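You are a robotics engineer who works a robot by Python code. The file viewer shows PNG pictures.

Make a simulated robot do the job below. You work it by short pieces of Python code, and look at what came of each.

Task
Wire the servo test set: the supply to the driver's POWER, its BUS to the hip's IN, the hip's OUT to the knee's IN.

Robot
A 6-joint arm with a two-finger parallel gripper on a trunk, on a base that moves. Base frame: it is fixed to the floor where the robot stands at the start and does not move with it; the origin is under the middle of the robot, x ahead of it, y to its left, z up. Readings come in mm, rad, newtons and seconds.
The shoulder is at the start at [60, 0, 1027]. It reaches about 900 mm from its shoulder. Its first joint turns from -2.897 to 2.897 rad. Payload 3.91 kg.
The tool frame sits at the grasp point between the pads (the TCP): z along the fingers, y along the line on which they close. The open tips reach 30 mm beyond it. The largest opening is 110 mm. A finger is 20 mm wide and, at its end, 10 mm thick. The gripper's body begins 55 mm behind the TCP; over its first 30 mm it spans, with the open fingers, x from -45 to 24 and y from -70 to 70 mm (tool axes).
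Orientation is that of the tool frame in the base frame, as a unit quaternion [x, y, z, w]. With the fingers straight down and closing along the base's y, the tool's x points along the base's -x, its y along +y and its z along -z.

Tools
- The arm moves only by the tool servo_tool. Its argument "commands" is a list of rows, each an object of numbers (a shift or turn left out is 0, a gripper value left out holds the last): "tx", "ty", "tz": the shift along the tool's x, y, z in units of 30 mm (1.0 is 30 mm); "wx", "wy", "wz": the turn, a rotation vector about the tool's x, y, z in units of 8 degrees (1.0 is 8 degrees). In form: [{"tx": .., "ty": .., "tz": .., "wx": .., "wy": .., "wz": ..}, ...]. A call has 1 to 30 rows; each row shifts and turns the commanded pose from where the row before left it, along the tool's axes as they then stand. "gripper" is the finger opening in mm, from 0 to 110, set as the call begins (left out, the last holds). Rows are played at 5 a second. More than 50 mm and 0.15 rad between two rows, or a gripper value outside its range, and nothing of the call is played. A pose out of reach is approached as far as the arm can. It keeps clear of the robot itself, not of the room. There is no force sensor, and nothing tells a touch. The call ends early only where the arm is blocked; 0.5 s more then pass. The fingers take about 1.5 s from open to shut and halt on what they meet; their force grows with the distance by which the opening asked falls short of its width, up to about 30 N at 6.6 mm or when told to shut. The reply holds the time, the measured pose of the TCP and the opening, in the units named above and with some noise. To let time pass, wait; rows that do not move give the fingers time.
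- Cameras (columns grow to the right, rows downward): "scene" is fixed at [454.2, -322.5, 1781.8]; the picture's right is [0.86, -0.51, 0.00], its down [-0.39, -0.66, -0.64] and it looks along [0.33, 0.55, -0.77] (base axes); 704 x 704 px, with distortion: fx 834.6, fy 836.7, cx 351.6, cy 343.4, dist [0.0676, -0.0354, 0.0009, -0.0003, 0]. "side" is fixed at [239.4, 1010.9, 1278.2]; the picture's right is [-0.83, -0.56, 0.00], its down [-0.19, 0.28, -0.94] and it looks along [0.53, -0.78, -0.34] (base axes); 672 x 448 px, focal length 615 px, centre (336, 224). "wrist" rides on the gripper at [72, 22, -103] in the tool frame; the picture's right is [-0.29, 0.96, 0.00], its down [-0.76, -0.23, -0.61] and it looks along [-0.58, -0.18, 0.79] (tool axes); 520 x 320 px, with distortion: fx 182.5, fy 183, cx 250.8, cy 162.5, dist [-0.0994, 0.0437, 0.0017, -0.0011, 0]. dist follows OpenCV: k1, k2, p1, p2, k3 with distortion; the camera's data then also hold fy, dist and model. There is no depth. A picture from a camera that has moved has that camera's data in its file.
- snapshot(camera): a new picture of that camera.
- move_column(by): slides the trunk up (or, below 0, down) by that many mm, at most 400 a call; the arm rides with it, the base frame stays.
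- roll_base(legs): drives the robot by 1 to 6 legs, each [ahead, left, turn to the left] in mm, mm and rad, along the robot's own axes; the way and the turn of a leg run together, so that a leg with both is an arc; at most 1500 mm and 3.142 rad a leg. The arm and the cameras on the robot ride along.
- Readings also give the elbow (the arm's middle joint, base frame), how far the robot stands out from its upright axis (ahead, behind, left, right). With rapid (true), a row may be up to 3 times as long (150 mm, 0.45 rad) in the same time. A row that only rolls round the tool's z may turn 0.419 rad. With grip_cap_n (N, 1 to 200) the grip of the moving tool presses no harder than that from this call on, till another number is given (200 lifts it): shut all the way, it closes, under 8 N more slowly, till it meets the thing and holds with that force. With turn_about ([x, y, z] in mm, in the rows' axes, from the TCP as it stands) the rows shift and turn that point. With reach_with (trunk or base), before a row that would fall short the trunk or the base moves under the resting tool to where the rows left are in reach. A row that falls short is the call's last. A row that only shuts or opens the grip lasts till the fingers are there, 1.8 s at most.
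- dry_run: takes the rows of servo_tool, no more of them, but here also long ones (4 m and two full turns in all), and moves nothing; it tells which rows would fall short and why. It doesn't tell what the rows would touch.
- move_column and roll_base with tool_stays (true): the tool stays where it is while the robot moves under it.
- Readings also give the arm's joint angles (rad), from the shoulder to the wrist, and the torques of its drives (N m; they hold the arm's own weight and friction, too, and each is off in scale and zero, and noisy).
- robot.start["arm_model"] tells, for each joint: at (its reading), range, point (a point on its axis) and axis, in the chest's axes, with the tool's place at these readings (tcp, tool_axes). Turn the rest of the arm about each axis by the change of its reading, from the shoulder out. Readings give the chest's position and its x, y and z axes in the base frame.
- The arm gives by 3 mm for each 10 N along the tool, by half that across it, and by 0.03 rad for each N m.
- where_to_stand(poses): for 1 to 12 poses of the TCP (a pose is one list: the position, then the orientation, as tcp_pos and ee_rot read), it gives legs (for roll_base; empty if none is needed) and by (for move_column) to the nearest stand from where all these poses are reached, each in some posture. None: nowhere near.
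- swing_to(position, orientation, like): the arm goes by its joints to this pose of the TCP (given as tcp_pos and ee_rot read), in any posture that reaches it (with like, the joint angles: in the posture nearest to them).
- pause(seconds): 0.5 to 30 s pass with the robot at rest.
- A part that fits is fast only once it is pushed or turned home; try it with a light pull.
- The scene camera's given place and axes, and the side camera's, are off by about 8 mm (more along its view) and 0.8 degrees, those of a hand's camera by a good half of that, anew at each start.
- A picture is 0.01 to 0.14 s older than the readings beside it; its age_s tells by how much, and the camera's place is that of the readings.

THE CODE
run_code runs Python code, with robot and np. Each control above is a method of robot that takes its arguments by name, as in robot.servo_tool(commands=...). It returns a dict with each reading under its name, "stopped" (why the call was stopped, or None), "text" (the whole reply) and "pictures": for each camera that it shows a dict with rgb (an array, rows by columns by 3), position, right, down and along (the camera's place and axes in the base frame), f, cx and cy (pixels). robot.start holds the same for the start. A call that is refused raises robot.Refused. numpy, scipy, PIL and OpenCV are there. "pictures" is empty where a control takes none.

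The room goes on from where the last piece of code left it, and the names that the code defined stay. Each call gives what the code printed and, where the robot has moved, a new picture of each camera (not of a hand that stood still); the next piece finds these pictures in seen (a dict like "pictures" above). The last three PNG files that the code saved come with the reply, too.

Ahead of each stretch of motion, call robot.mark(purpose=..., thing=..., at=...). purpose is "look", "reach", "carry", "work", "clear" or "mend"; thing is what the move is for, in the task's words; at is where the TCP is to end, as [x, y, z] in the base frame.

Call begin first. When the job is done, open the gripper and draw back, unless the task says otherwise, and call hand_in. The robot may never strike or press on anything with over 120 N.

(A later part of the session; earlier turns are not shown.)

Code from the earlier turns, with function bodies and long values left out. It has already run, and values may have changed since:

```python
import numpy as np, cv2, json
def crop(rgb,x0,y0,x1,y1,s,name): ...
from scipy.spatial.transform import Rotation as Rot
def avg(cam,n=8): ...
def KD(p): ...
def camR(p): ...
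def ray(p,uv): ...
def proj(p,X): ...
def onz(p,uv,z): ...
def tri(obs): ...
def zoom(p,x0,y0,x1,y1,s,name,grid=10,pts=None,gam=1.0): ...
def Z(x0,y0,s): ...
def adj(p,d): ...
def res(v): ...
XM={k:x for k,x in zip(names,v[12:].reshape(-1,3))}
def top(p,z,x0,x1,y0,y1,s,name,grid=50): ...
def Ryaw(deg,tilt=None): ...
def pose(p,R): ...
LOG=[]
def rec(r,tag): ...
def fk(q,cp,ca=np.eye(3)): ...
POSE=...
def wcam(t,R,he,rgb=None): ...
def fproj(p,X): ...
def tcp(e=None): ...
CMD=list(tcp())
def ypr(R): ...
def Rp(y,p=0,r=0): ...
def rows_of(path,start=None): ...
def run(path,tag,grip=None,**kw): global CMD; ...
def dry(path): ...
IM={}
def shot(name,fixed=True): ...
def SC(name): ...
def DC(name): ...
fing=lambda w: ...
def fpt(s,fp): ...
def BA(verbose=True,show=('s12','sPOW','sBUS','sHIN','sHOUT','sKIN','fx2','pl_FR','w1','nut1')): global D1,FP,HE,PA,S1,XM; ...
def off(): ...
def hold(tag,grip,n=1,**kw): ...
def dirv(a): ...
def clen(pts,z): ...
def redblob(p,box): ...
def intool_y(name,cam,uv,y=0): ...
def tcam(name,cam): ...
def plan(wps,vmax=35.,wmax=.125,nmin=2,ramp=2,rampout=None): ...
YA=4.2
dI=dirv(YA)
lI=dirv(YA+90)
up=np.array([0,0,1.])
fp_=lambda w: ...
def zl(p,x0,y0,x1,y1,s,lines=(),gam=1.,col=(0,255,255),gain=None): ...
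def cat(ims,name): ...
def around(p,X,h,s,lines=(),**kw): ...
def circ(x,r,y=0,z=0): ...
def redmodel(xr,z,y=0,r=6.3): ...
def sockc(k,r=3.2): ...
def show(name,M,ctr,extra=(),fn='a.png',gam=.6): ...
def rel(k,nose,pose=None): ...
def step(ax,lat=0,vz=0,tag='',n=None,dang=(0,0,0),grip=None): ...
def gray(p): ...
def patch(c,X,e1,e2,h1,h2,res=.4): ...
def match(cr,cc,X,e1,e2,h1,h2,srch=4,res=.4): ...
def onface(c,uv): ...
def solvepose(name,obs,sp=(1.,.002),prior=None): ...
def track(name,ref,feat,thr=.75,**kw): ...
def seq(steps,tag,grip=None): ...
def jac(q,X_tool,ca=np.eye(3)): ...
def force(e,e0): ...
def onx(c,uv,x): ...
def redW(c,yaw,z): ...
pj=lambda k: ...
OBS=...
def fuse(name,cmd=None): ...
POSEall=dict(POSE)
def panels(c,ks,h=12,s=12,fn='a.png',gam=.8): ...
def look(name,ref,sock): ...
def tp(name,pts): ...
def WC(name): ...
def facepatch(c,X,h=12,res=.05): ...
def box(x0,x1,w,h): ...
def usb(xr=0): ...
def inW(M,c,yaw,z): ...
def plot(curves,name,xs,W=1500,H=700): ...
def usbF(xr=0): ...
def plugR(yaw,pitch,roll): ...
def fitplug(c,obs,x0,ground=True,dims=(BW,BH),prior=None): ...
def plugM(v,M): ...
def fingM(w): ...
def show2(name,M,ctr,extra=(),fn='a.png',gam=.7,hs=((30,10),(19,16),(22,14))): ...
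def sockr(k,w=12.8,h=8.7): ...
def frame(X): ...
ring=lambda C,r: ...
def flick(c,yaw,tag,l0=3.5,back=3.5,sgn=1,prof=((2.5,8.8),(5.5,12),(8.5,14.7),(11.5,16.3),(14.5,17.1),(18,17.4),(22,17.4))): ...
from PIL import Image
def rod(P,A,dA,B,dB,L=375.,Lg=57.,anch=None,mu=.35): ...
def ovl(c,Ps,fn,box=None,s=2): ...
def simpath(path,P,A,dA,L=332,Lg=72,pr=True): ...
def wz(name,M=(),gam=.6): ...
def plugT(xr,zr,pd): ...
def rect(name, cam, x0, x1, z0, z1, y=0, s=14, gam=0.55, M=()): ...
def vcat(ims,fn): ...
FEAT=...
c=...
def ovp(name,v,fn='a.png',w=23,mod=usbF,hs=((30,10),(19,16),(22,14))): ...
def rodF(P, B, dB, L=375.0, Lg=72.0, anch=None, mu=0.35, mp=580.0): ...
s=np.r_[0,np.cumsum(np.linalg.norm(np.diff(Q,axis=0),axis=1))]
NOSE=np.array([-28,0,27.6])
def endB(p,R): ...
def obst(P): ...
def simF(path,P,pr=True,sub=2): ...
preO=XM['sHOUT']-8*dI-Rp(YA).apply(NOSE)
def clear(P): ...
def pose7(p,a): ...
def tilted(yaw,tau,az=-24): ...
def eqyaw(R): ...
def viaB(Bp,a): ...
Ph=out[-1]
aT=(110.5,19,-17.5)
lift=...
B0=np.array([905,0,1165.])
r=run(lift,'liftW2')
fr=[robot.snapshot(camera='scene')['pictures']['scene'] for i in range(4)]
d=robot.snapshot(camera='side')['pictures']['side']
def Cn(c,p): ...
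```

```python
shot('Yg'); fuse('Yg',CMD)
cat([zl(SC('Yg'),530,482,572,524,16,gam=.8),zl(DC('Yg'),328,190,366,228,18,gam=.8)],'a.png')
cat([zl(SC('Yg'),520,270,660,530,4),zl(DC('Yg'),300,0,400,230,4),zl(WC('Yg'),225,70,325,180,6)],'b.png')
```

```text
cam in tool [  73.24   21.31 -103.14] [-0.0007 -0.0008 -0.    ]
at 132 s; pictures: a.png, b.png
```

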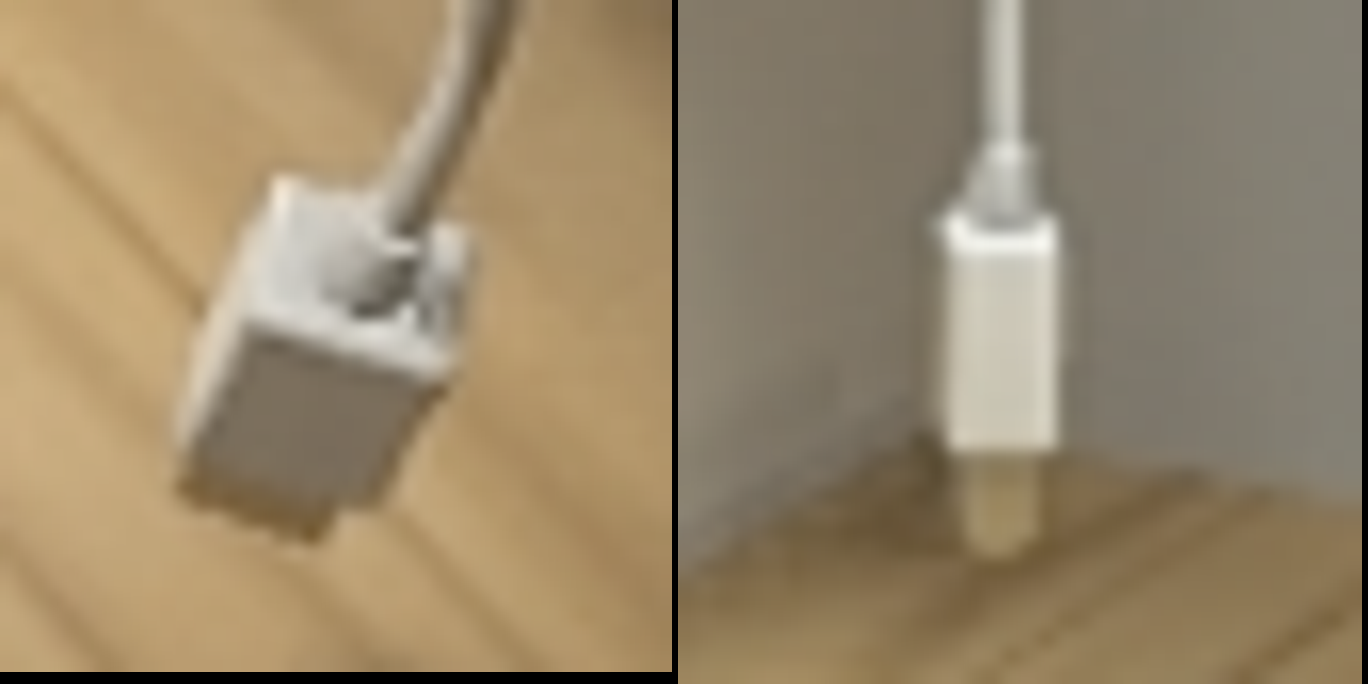

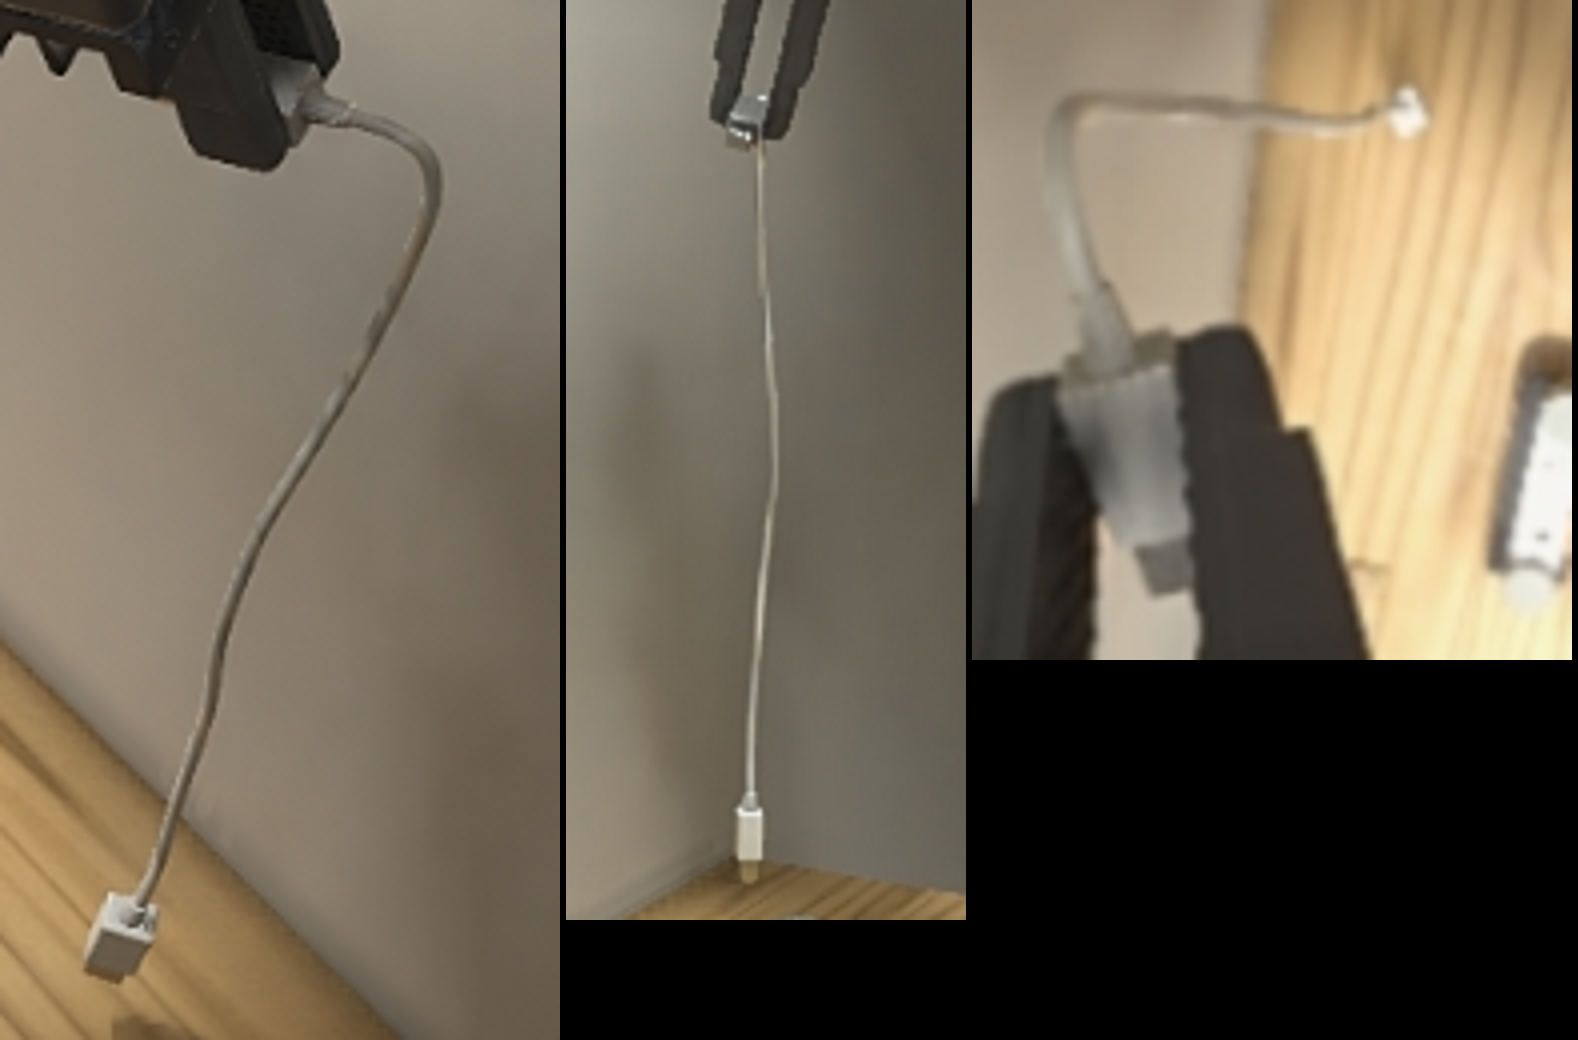

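```python
zs=Z(530,482,16); zd=Z(328,190,18); S,D=SC('Yg'),DC('Yg')
rc,e=tri([(S,zs(362,276)),(D,zd(1000-678,232))]); print('rear centre',rc.round(1),e)
C=np.array([onz(S,zs(*p),rc[2]) for p in[(280,180),(470,235),(450,370),(248,318)]]); 
for a,b in[(0,1),(3,2),(0,3),(1,2)]: d=C[b]-C[a]; print(np.linalg.norm(d).round(1),np.degrees(np.arctan2(d[1],d[0])).round(0))
o,vv=ray(D,zd(1000-678,555)); print('nose',(o+vv*((rc[:2]-o[:2])@vv[:2])/(vv[:2]@vv[:2])).round(1)); print('B',endB(*POSE['Yg'])[0].round(1),'eq',eqyaw(POSE['Yg'][1]))
for e in LOG:
    if e['tag'] in('liftY1','carryY1'): print(e['tag'],e['tcp_pos'],ypr(Rot.from_quat(e['ee_rot'])).round(0))
print([ (n,list(IM[n].keys())) for n in IM if n[0]=='W'][-6:], {n:POSEall[n][0].round(0).tolist() for n in POSEall})
```

```text
rear centre [923.4 -32.9 873.3] [0.2, 0.2]
14.5 -50.0
15.2 -47.0
12.5 -141.0
11.9 -138.0
nose [923.7 -32.7 832.9]
B [ 903.6  -11.6 1230.8] eq 92.9578169280814
liftY1 [708.8, 199.3, 1218.4] [60.  0.  0.]
carryY1 [839.2, 473.9, 866.2] [4. 0. 0.]
[('Wt', ['W', 'S', 'D']), ('Wu', ['W', 'S', 'D']), ('Wv', ['W', 'S', 'D']), ('Ww', ['W', 'S', 'D']), ('Wx', ['W', 'S', 'D']), ('Wy', ['W', 'S', 'D'])] {'W0': [389.0, -238.0, 1107.0], 'Wa': [659.0, 23.0, 1107.0], 'Wb': [662.0, 40.0, 876.0], 'Wc': [664.0, 41.0, 833.0], 'Wd': [635.0, 66.0, 1264.0], 'We': [829.0, 613.0, 864.0], 'Wf': [841.0, 614.0, 864.0], 'Wg': [843.0, 612.0, 863.0], 'Wh': [845.0, 613.0, 863.0], 'Wi': [851.0, 614.0, 865.0], 'Wj': [851.0, 615.0, 865.0], 'Wk': [850.0, 614.0, 864.0], 'Wl': [849.0, 615.0, 863.0], 'Wm': [849.0, 316.0, 863.0], 'Wp': [848.0, 530.0, 863.0], 'Wq': [848.0, 530.0, 864.0], 'Wr': [851.0, 531.0, 865.0], 'Ws': [858.0, 531.0, 865.0], 'Wt': [857.0, 531.0, 865.0], 'Wn': [851.0, 315.0, 832.0], 'Wu': [840.0, 11.0, 860.0], 'Wv': [825.0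, 8.0, 847.0], 'Ww': [814.0, 6.0, 848.0], 'Wx': [820.0, 1.0, 833.0], 'Wy': [708.0, 199.0, 1218.0], 'Xb': [844.0, 473.0, 868.0], 'Xc': [846.0, 474.0, 866.0], 'Xd': [851.0, 474.0, 866.0], 'Xe': [859.0, 474.0, 867.0], 'Xf': [859.0, 474.0, 867.0], 'Xg': [858.0, 474.0, 866.0], 'Xh': [707.0, 188.0, 859.0], 'Xi': [734.0, 180.0, 849.0], 'Xj': [742.0, 177.0, 844.0], 'Xk': [736.0, 180.0, 844.0], 'Xl': [742.0, 178.0, 846.0], 'Xm': [717.0, 186.0, 857.0], 'Xn': [721.0, 187.0, 835.0], 'Xp': [852.0, 404.0, 868.0], 'Xq': [853.0, 402.0, 869.0], 'Xr': [857.0, 404.0, 868.0], 'Xs': [866.0, 404.0, 868.0], 'Xt': [865.0, 404.0, 868.0]}
at 132 s; pictures: none, as the robot has not moved
```

```python
LW=378.; B,dB=endB(*CMD); P=Ph+(B-Ph[0]); Ph=rodF(P,B,dB,LW); print(Ph[-1].round(0))
lay=plan([viaB((903,25,1205),(108,15,-14)),viaB((901,130,1150),(101,6,-6)),viaB((892,245,1050),(88,0,0)),viaB((868,325,950),(52,0,0)),viaB((846,354,880),(14,0,0)),(preO,YA)],vmax=36,wmax=.14,ramp=3,rampout=3); print(len(lay))
out=simF(lay,Ph,sub=2); ovl(SC('Yg'),out[::4]+[out[-1]],'b.png',(230,200,650,620),3)
```

```text
[916. -41. 823.]
23
[ 891.    9. 1247.] 110 plug [915. -34. 843.] yaw 14 el -90 xmin [ 905.   -5. 1225.] {} {}
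[ 891.   24. 1237.] 109 plug [914. -19. 833.] yaw -16 el -90 xmin [ 904.   10. 1215.] {} {}
[ 892.   46. 1224.] 108 plug [914. -16. 828.] yaw -99 el -82 xmin [ 903.   32. 1201.] {} {}
[ 893.   77. 1209.] 106 plug [914.  -2. 820.] yaw -91 el -45 xmin [ 902.   64. 1184.] {} {}
[ 895.  108. 1194.] 104 plug [913.   3. 814.] yaw -89 el -27 xmin [ 902.   96. 1169.] {} {}
[ 896.  139. 1178.] 101 plug [913.   5. 810.] yaw -88 el -15 xmin [ 901.  127. 1152.] {} {}
[ 896.  167. 1158.] 99 plug [913.   5. 807.] yaw -87 el -6 xmin [ 899.  156. 1132.] {} {}
[ 895.  194. 1136.] 96 plug [913.   5. 807.] yaw -87 el -1 xmin [ 897.  183. 1110.] {} {}
[ 894.  220. 1113.] 94 plug [913.   5. 807.] yaw -86 el 0 xmin [ 895.  209. 1086.] {} {}
[ 893.  244. 1089.] 90 plug [913.   5. 807.] yaw -86 el 0 xmin [ 893.  234. 1061.] {} {}
[ 891.  268. 1063.] 85 plug [913.   5. 807.] yaw -85 el 1 xmin [887. 208. 978.] {} {}
[ 888.  289. 1039.] 77 plug [913.   6. 807.] yaw -84 el 1 xmin [877. 228. 956.] {} {}
[ 883.  306. 1018.] 70 plug [913.   6. 807.] yaw -84 el 1 xmin [867. 244. 937.] {} {}
[ 879.  320. 1000.] 62 plug [913.   6. 807.] yaw -83 el 0 xmin [858. 257. 920.] {} {}
[875. 331. 982.] 54 plug [913.   6. 807.] yaw -83 el 0 xmin [849. 267. 905.] {} {}
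[871. 338. 966.] 46 plug [913.   6. 807.] yaw -82 el 0 xmin [842. 275. 891.] {} {}
[868. 344. 953.] 39 plug [913.   6. 807.] yaw -81 el 0 xmin [836. 290. 890.] {} {}
[864. 349. 942.] 31 plug [913.   7. 807.] yaw -80 el 0 xmin [830. 296. 880.] {} {}
[861. 353. 929.] 23 plug [912.   8. 807.] yaw -78 el 0 xmin [825. 302. 869.] {} {}
[857. 356. 912.] 16 plug [912.   9. 807.] yaw -77 el 0 xmin [818. 307. 854.] {} {}
[853. 357. 892.] 10 plug [912.   9. 807.] yaw -76 el 0 xmin [812. 310. 837.] {} {}
[851. 358. 875.] 6 plug [912.  10. 807.] yaw -75 el 0 xmin [806. 311. 824.] {} {}
[849. 358. 867.] 4 plug [912.  11. 807.] yaw -75 el 0 xmin [804. 312. 819.] {} {}
at 132 s; pictures: b.png
```

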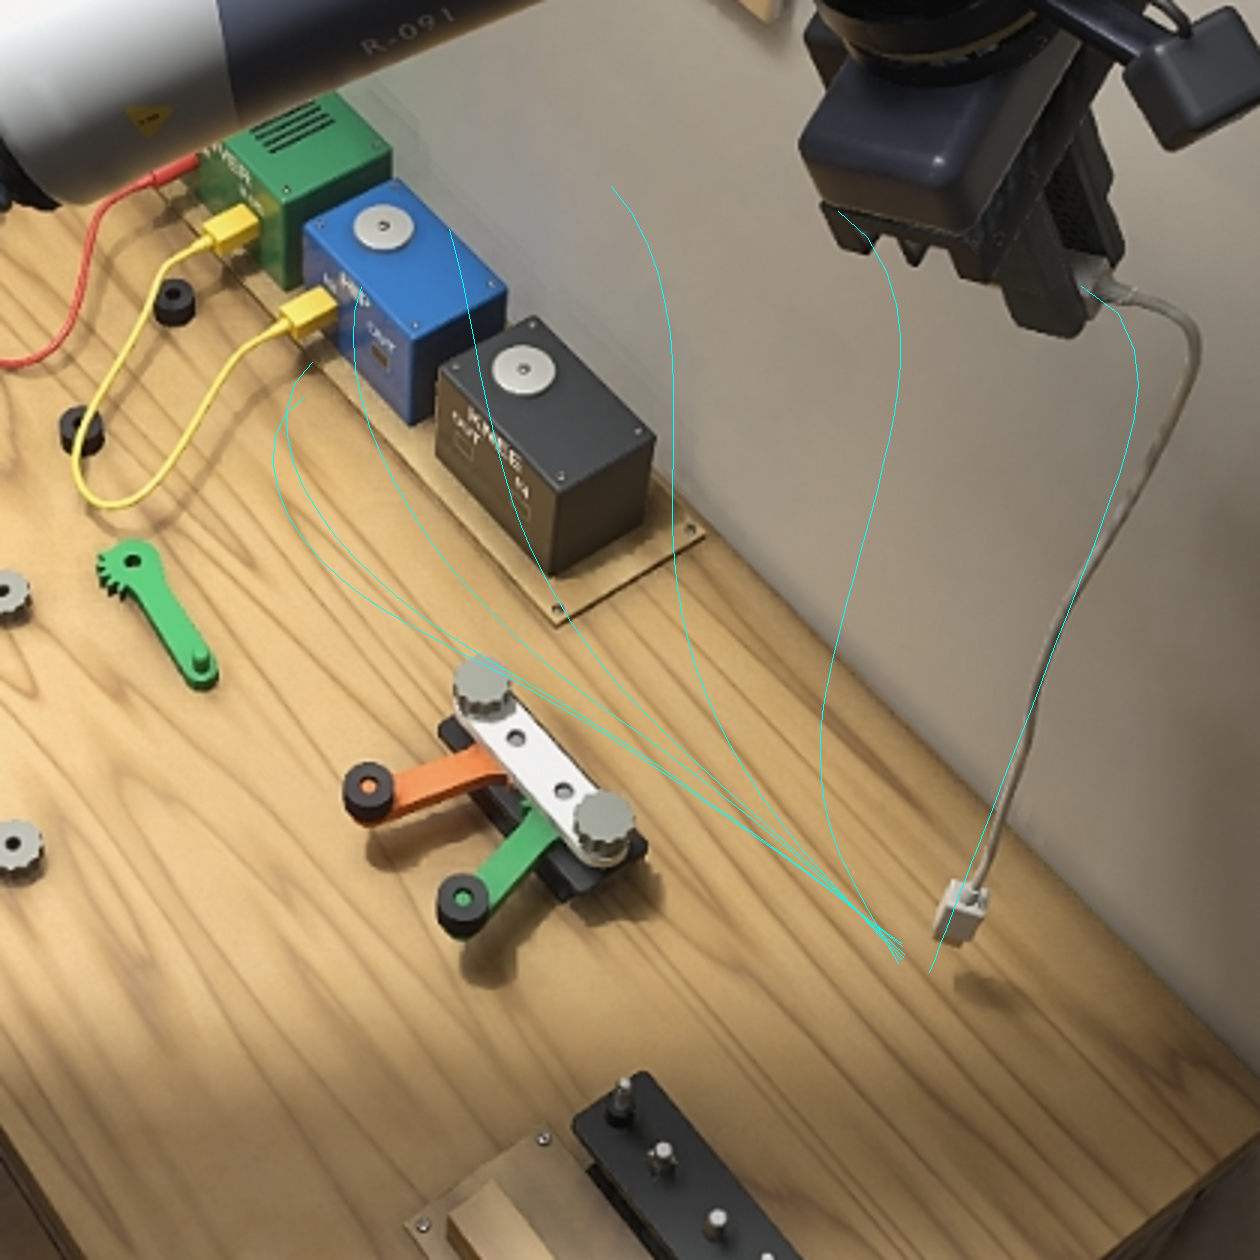

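```python
S,D=SC('Xt'),DC('Xt'); sw,e=tri([(S,(462,161)),(D,(223,77))]); print('switch',sw.round(0),e)
lay=plan([viaB((893,25,1198),(112,15,-14)),viaB((890,130,1140),(112,6,-6)),viaB((883,240,1040),(97,0,0)),viaB((866,320,940),(58,0,0)),viaB((846,354,876),(16,0,0)),(preO,YA)],vmax=36,wmax=.145,ramp=3,rampout=3); print(len(lay))
HB=np.array([[x,y,z] for x,y in((24,57),(24,-57),(-24,57),(-24,-57),(-45,20),(-45,-20),(95,22)) for z in(-55,-100)]+[[-28,0,27]])
for p,R in lay:
    Q=p+R.apply(HB); print(p.round(0),ypr(R).round(0),'wall gap',round((991-.069*(Q[:,1]-120)-Q[:,0]).min()), 'nose',Q[-1].round(0))
dry(lay)
```

```text
switch [ 966.  266. 1163.] [1.3, 1.3]
23
[ 888.    8. 1245.] [111.  18. -17.] wall gap 73 nose [ 889.   28. 1212.]
[ 884.   21. 1234.] [112.  17. -16.] wall gap 75 nose [ 883.   42. 1201.]
[ 881.   42. 1218.] [112.  15. -14.] wall gap 73 nose [ 879.   64. 1186.]
[ 881.   74. 1201.] [112.  12. -11.] wall gap 66 nose [ 878.   96. 1169.]
[ 882.  106. 1185.] [112.   9.  -8.] wall gap 59 nose [ 877.  130. 1155.]
[ 883.  138. 1168.] [112.   6.  -6.] wall gap 53 nose [ 876.  162. 1138.]
[ 883.  167. 1147.] [111.   4.  -4.] wall gap 49 nose [ 875.  192. 1118.]
[ 882.  194. 1123.] [108.   2.  -2.] wall gap 45 nose [ 875.  220. 1095.]
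[ 882.  220. 1099.] [104.   1.  -1.] wall gap 43 nose [ 876.  247. 1071.]
[ 882.  245. 1073.] [98.  0. -0.] wall gap 42 nose [ 878.  273. 1046.]
[ 881.  269. 1046.] [91.  0.  0.] wall gap 42 nose [ 880.  297. 1019.]
[ 879.  289. 1022.] [83.  0.  0.] wall gap 40 nose [882. 317. 995.]
[ 876.  305. 1002.] [75.  0.  0.] wall gap 40 nose [884. 332. 975.]
[874. 318. 984.] [66.  0.  0.] wall gap 42 nose [885. 344. 957.]
[871. 328. 967.] [58.  0.  0.] wall gap 45 nose [886. 352. 940.]
[869. 336. 954.] [50.  0.  0.] wall gap 50 nose [887. 358. 927.]
[866. 344. 942.] [42.  0.  0.] wall gap 56 nose [887. 362. 915.]
[863. 349. 932.] [33.  0.  0.] wall gap 63 nose [886. 365. 905.]
[859. 354. 920.] [25.  0.  0.] wall gap 66 nose [885. 366. 893.]
[856. 357. 905.] [17.  0.  0.] wall gap 70 nose [883. 365. 878.]
[853. 358. 888.] [10.  0.  0.] wall gap 75 nose [880. 363. 861.]
[851. 358. 874.] [6. 0. 0.] wall gap 78 nose [878. 361. 847.]
[849. 358. 867.] [4. 0. 0.] wall gap 80 nose [877. 360. 840.]
23 every row is in reach
at 132 s; pictures: scene, wrist, side
```

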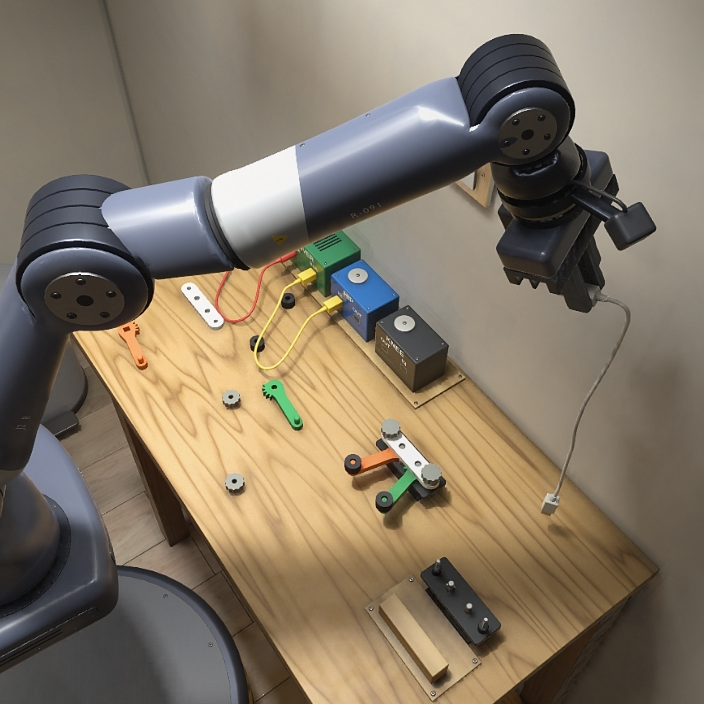

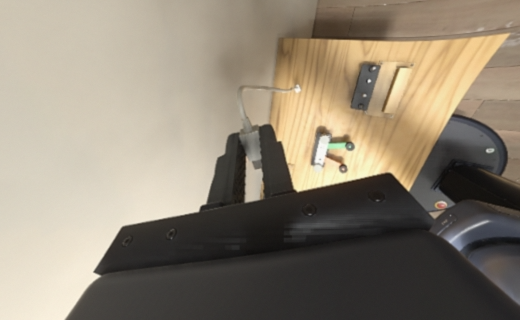

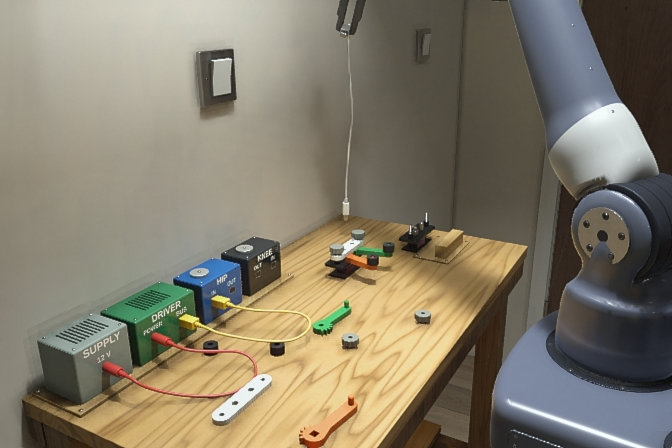

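```python
preO=XM['sHOUT']-8*dI-Rp(YA).apply(NOSE)
lay=plan([viaB((893,25,1198),(112,15,-14)),viaB((889,130,1140),(112,6,-6)),viaB((878,240,1040),(97,0,0)),viaB((855,320,940),(58,0,0)),viaB((834,353,876),(16,0,0)),(preO,YA)],vmax=36,wmax=.145,ramp=3,rampout=3); print(len(lay))
gaps=[(round(float(min(((p+R.apply([-28,s,27]))-XM['sHOUT'])@-dI for s in(-6,6)))),round(p[2]-27)) for p,R in lay[-8:]]; print(gaps)
assert all(g>=7 for g,z in gaps if z<900)
robot.mark(purpose='carry',thing="second bus lead's plug to the hip's OUT",at=[float(x) for x in preO])
r=run(lay,'w2_carry'); shot('Yh'); fuse('Yh',CMD); E0=LOG[-1]
HM=plugT(10,27.6,0)
show2('Yh',HM,[-10,0,27],extra=[sockr('sHOUT')])
cv=panels(WC('Yh'),['sHOUT','sKOUT','sKIN','blk1','pl_FR','drv_FL','drv_BL','drv_FR','drv_BR','hip_FL'],fn='b.png')
Image.fromarray(WC('Yh')['rgb']).resize((1560,960),Image.LANCZOS).save('c.png')
```

```text
23
[(7, 927), (9, 915), (11, 905), (13, 893), (13, 878), (12, 861), (9, 847), (8, 840)]
w2_carry {'stopped': None, 'time_s': 136.9, 'tcp_pos': [847.2, 359.4, 866.7], 'ee_rot': [-0.038, 0.999, 0.001, -0.001], 'gripper_width': 14.7, 'joint angles': [-0.185, 0.887, 0.0, 1.257, 0.003, 1.0, 0.112], 'joint torques': [0.98, -17.61, 0.2, -7.29, -0.16, 0.06, 0.04], 'chest position': [268.5, 259.7, 1026.3]}
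   meas-cmd [-2.2   1.08 -0.12] rot [0.0019 0.0021 0.0027] ypr [4.36 0.11 0.12]
cam in tool [  73.63   22.36 -104.31] [0.0008 0.0022 0.0014]
at 137 s; pictures: scene, wrist, side, a.png, b.png, c.png
```

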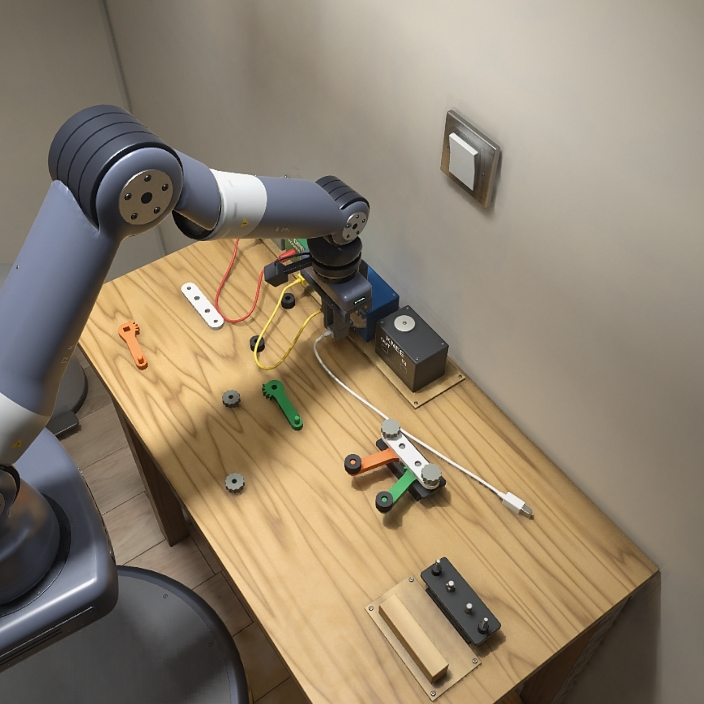

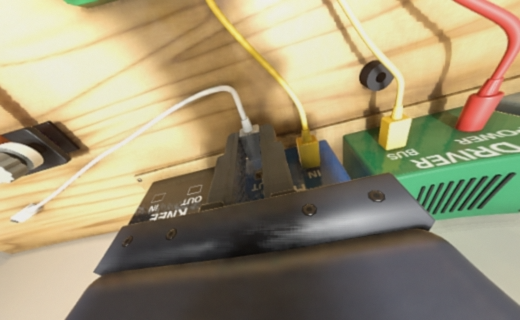

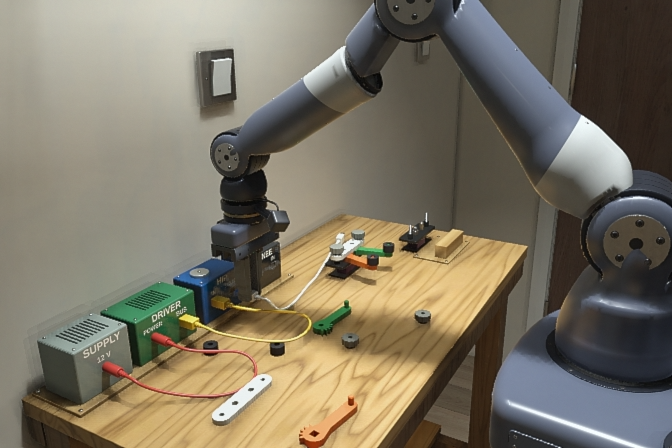

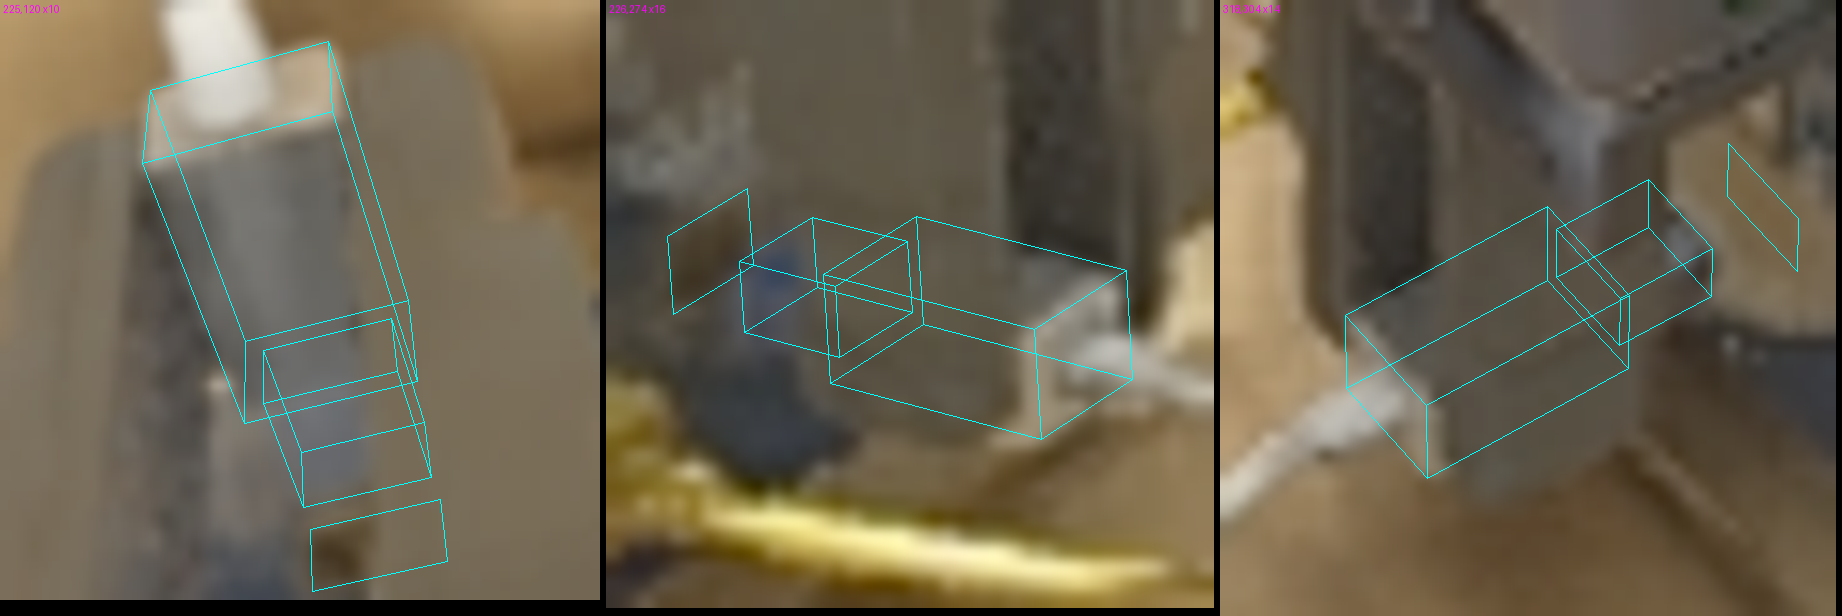

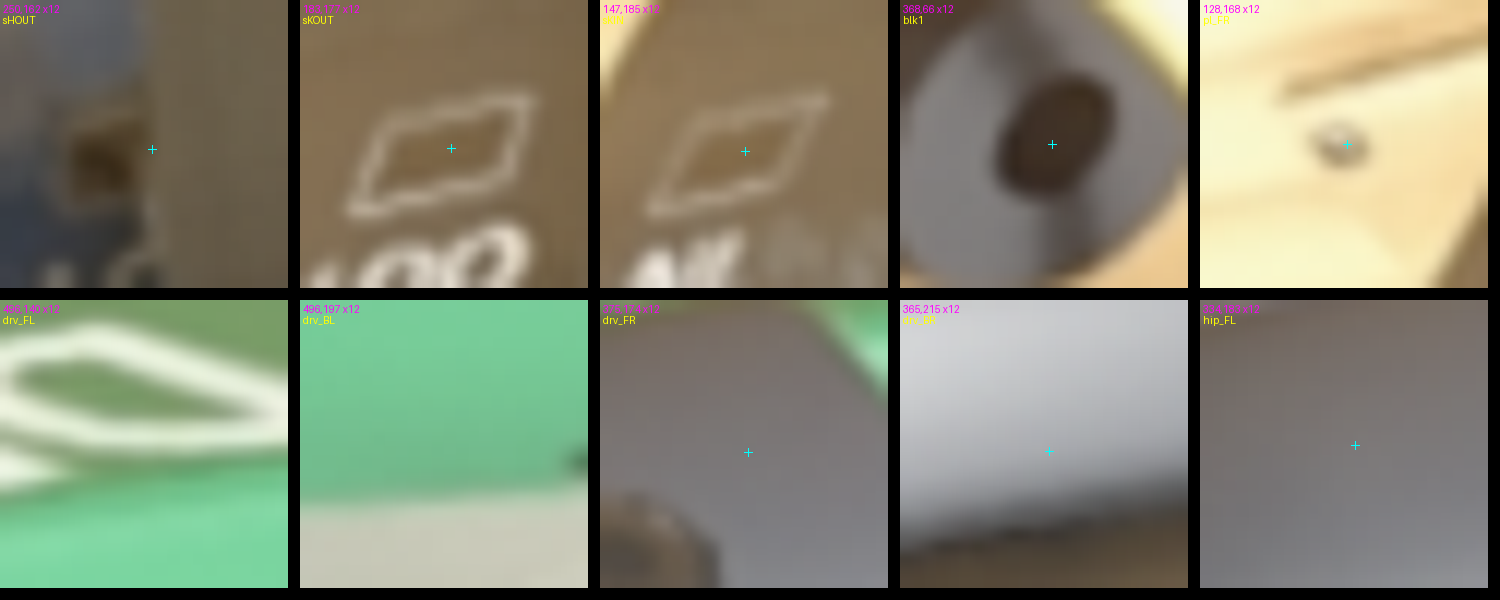

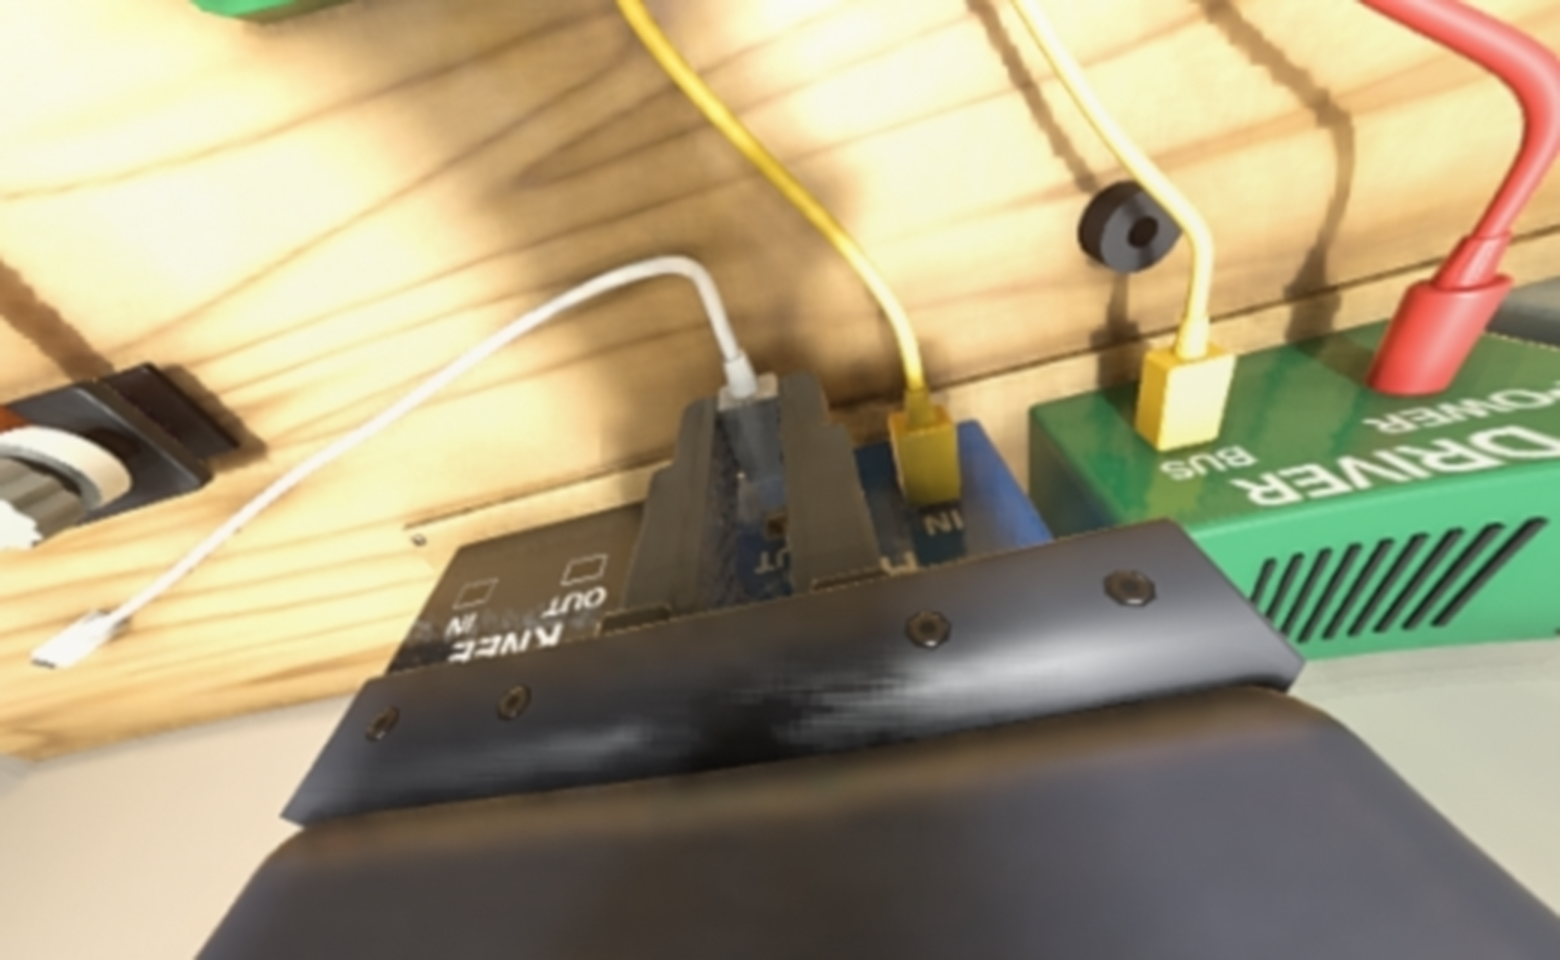

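```python
for k,x,y,sg in[('sKOUT',445,152,.3),('sKIN',740,153,.3),('pl_FR',1340,146,.35),('blk1',1055,136,.35)]: OBS.append(('Yh',k,cv(k,x,y),sg))
for n in ['Ya','Yb','Yc','Yd','Ye','Yf','Yg']: POSEall[n]=POSE.pop(n)
ps=track('Yh','Xo',FEAT[:8]); print('track rel',rel('sHOUT',NOSE,ps).round(2))
BA(False); print('BA rel',rel('sHOUT',NOSE,PA['Yh']).round(2), ypr(PA['Yh'][1]).round(2), (PA['Yh'][0]-CMD[0]).round(2), XM['sHOUT'].round(2), 'HIN check',rel('sHIN',np.array([-27.8,0,28.55]),PA['Xo']).round(2))
IM['Yh']['D']=avg('side',12); IM['Yh']['S']=avg('scene',12)
cat([wz('Xa'),wz('Xo'),wz('Yh')],'a.png')
vcat([rect(n,DC(n),-45,30,8,42,y=6,s=16) for n in('Xo','Yh')],'b.png')
vcat([rect(n,SC(n),-45,30,8,42,y=-6,s=16) for n in('Xo','Yh')],'c.png')
```

```text
scores [0.93, 0.91, 0.92, 0, 0.94, 0, 0, 0.98]
Yh vis-read [ 0.4452  0.2581 -0.6579  0.      0.0002 -0.0001] res px [[-0.03, 0.0], [0.03, -0.06], [-0.02, -0.0], [0.05, 0.05], [-0.02, -0.0]]
track rel [-9.38  1.63 -0.36]
BA rel [-9.35  1.58 -0.15] [4.33 0.11 0.14] [-1.48  1.31 -0.04] [885.23 360.92 839.28] HIN check [-7.33  0.18 -1.85]
at 137 s; pictures: a.png, b.png, c.png
```

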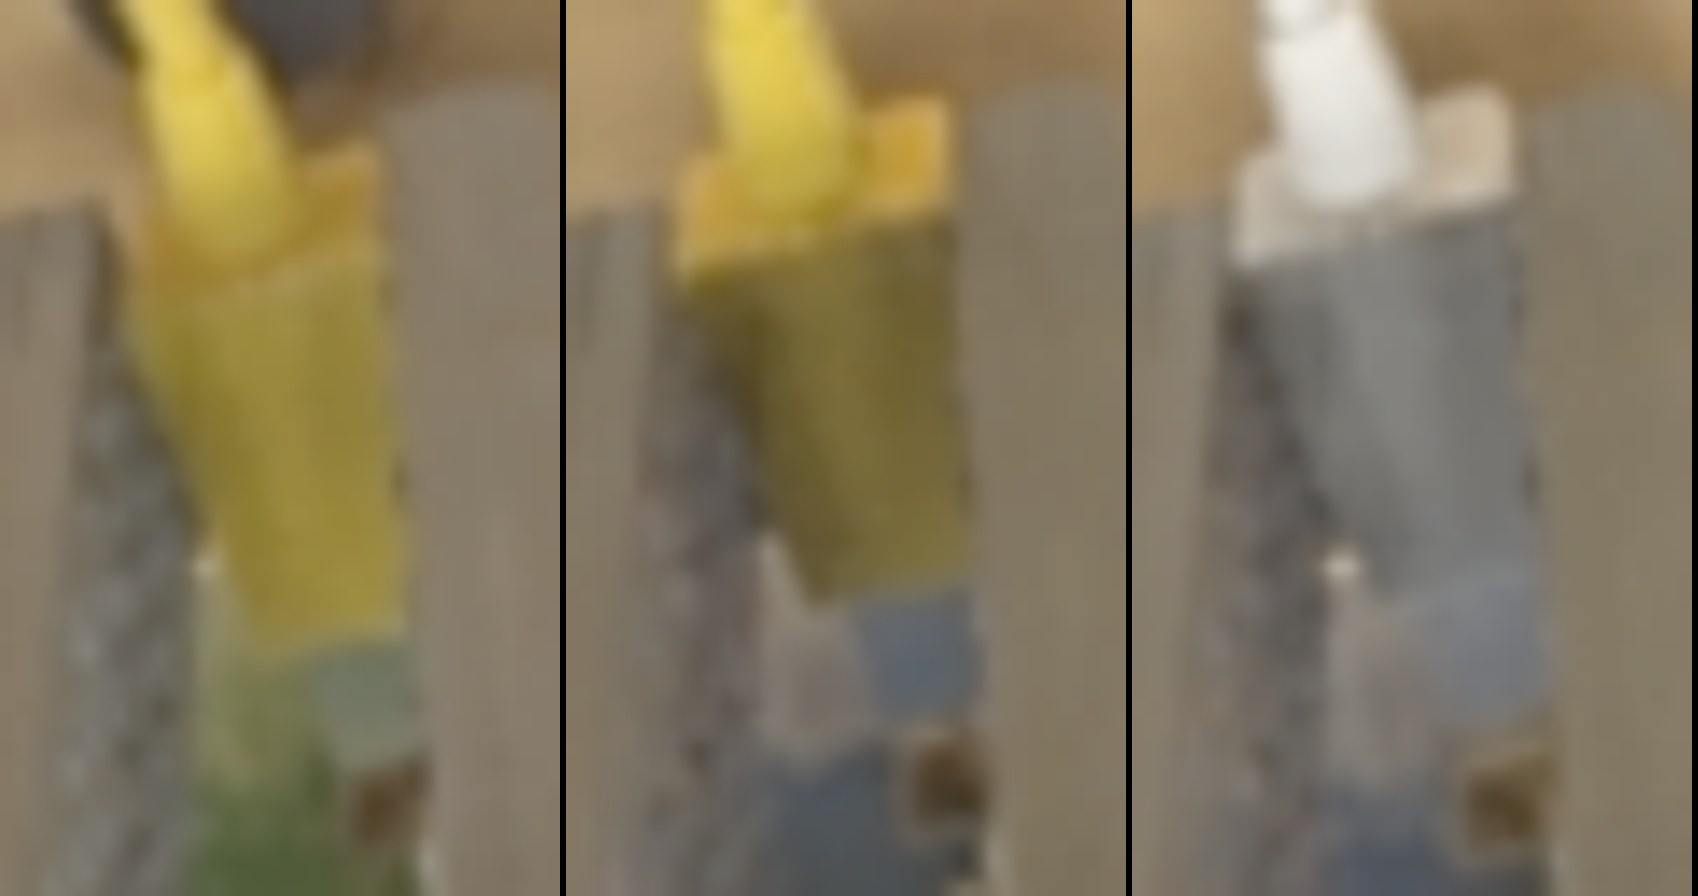

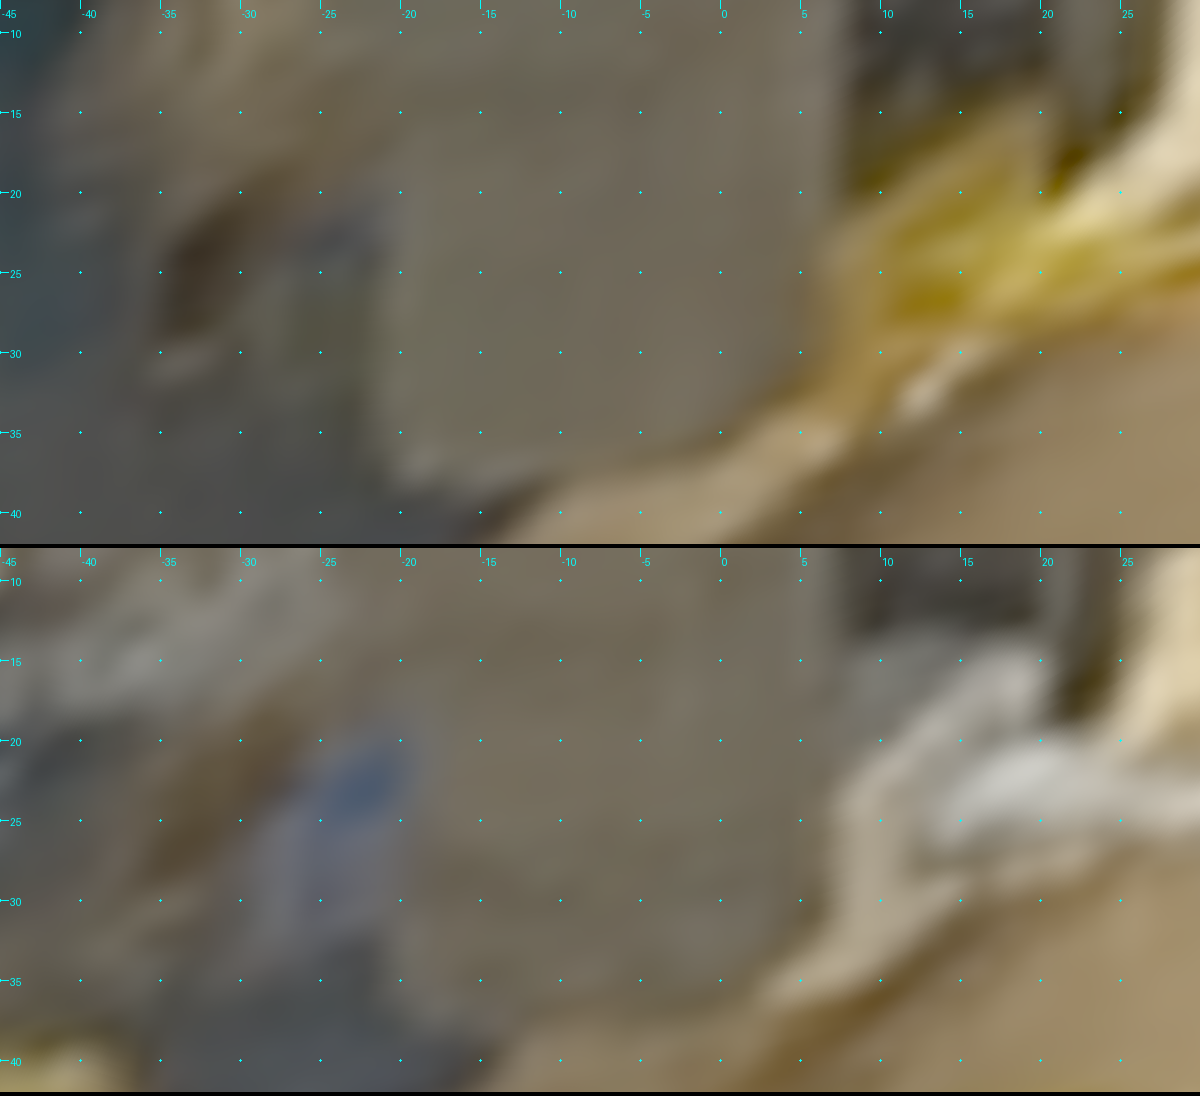

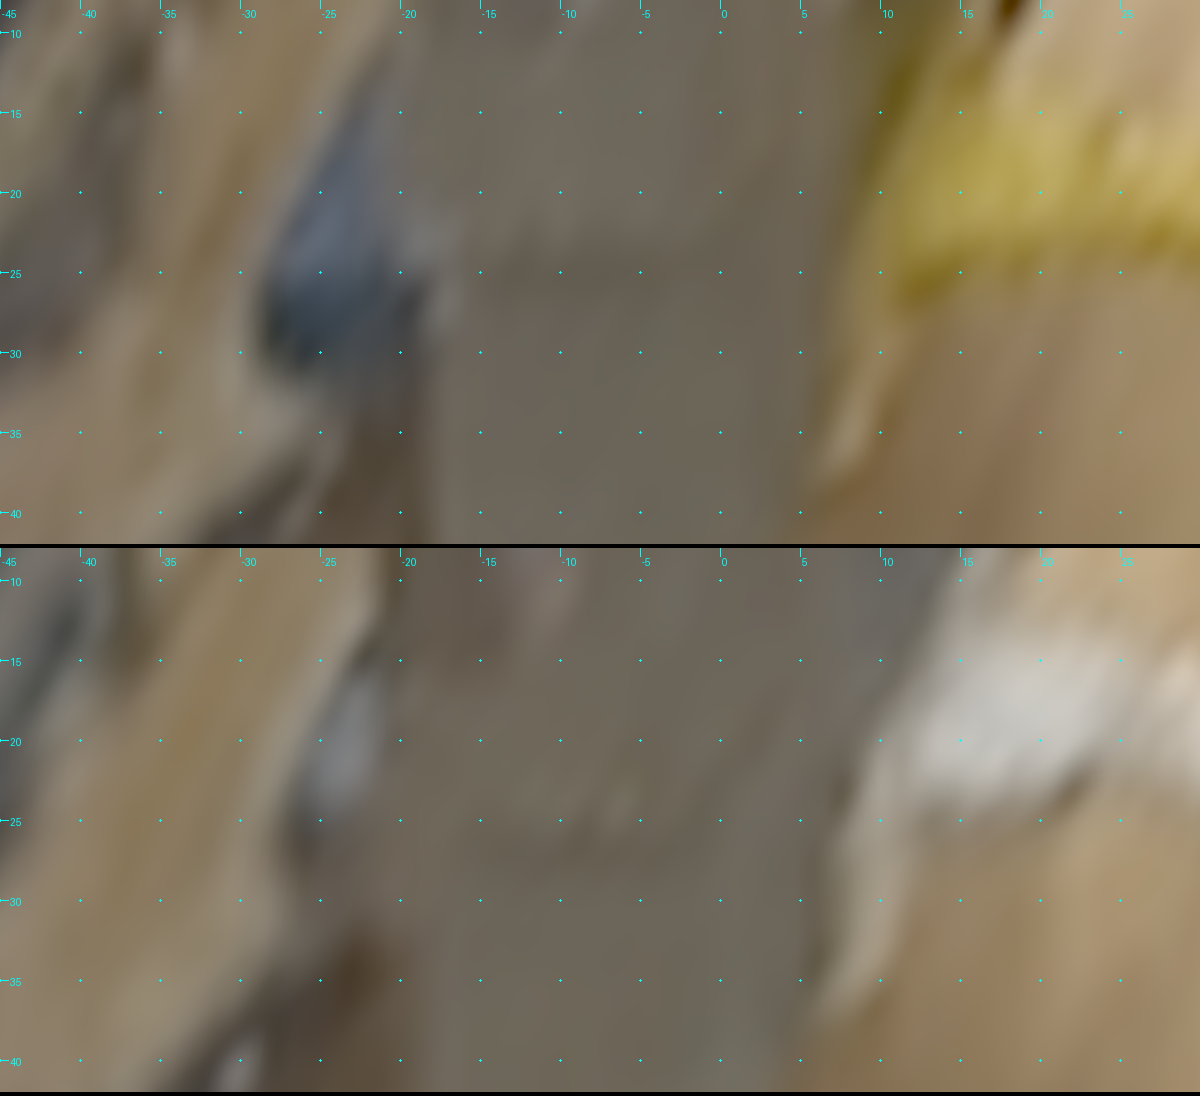

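```python
NOSE=np.array([-27.3,0,28.5]); HM=plugT(10.7,28.1,.6)
c=WC('Yh')
FEAT=[(XM['sKOUT'],lI,up,9,7),(XM['sKIN'],lI,up,9,7),(onface(c,(402,154)),lI,up,11,5),(onface(c,(475,139)),lI,up,11,4),(onface(c,(191,201)),lI,up,10,4),(onface(c,(314,174)),lI,up,6,5),(XM['pl_FR'],dI,lI,6,6),(XM['blk1'],dI,lI,7,7),(onface(c,(440,160)),lI,up,9,5)]
r0=rel('sHOUT',NOSE,PA['Yh']); print(r0, rel('sHOUT',NOSE,CMD))
robot.mark(purpose='carry',thing="second bus lead's plug to the hip's OUT",at=[float(x) for x in CMD[0]+7.4*dI-1.*lI+.65*up])
seq([(4,-.8,.5),(7.4,-1.05,.65)],'w2_near')
look('Yi','Yh','sHOUT'); print(force(LOG[-1],E0))
show2('Yi',HM,[-20,0,27],extra=[sockr('sHOUT')],gam=.55,hs=((20,15),(14,21),(14,21)))
```

```text
[-10.05469056   1.58141852  -1.04508447] [-8.62445153  0.0350056  -0.95639313]
w2_near {'stopped': None, 'time_s': 137.7, 'tcp_pos': [854.7, 360.3, 867.9], 'ee_rot': [-0.038, 0.999, 0.001, -0.001], 'gripper_width': 14.7, 'joint angles': [-0.183, 0.901, 0.0, 1.225, 0.003, 1.019, 0.11], 'joint torques': [0.72, -17.77, 0.21, -8.09, -0.15, 0.29, 0.13], 'chest position': [268.5, 259.7, 1026.3]}
   meas-cmd [-2.16  2.48  0.43] rot [0.0019 0.0021 0.0027] ypr [4.36 0.11 0.12]
cam in tool [  73.07   20.51 -103.42] [0.0005 0.0021 0.0002]
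scores [0.92, 0.9, 0.96, 0, 0.91, 0.96, 0.97, 0.95, 0.98]
Yi vis-read [ 0.0583 -0.1751  0.2856 -0.0003 -0.0018 -0.0001] res px [[0.02, -0.01], [-0.07, 0.05], [0.06, -0.04], [0.0, -0.05], [-0.05, -0.06], [0.01, -0.01], [-0.14, 0.29], [0.11, -0.03]]
REL [-3.15  1.56  0.41] true-cmd [-1.92  2.46  0.72] ypr [4.35 0.01 0.09]
[-0.9  0.2  1.4]
at 138 s; pictures: scene, wrist, side, a.png
```

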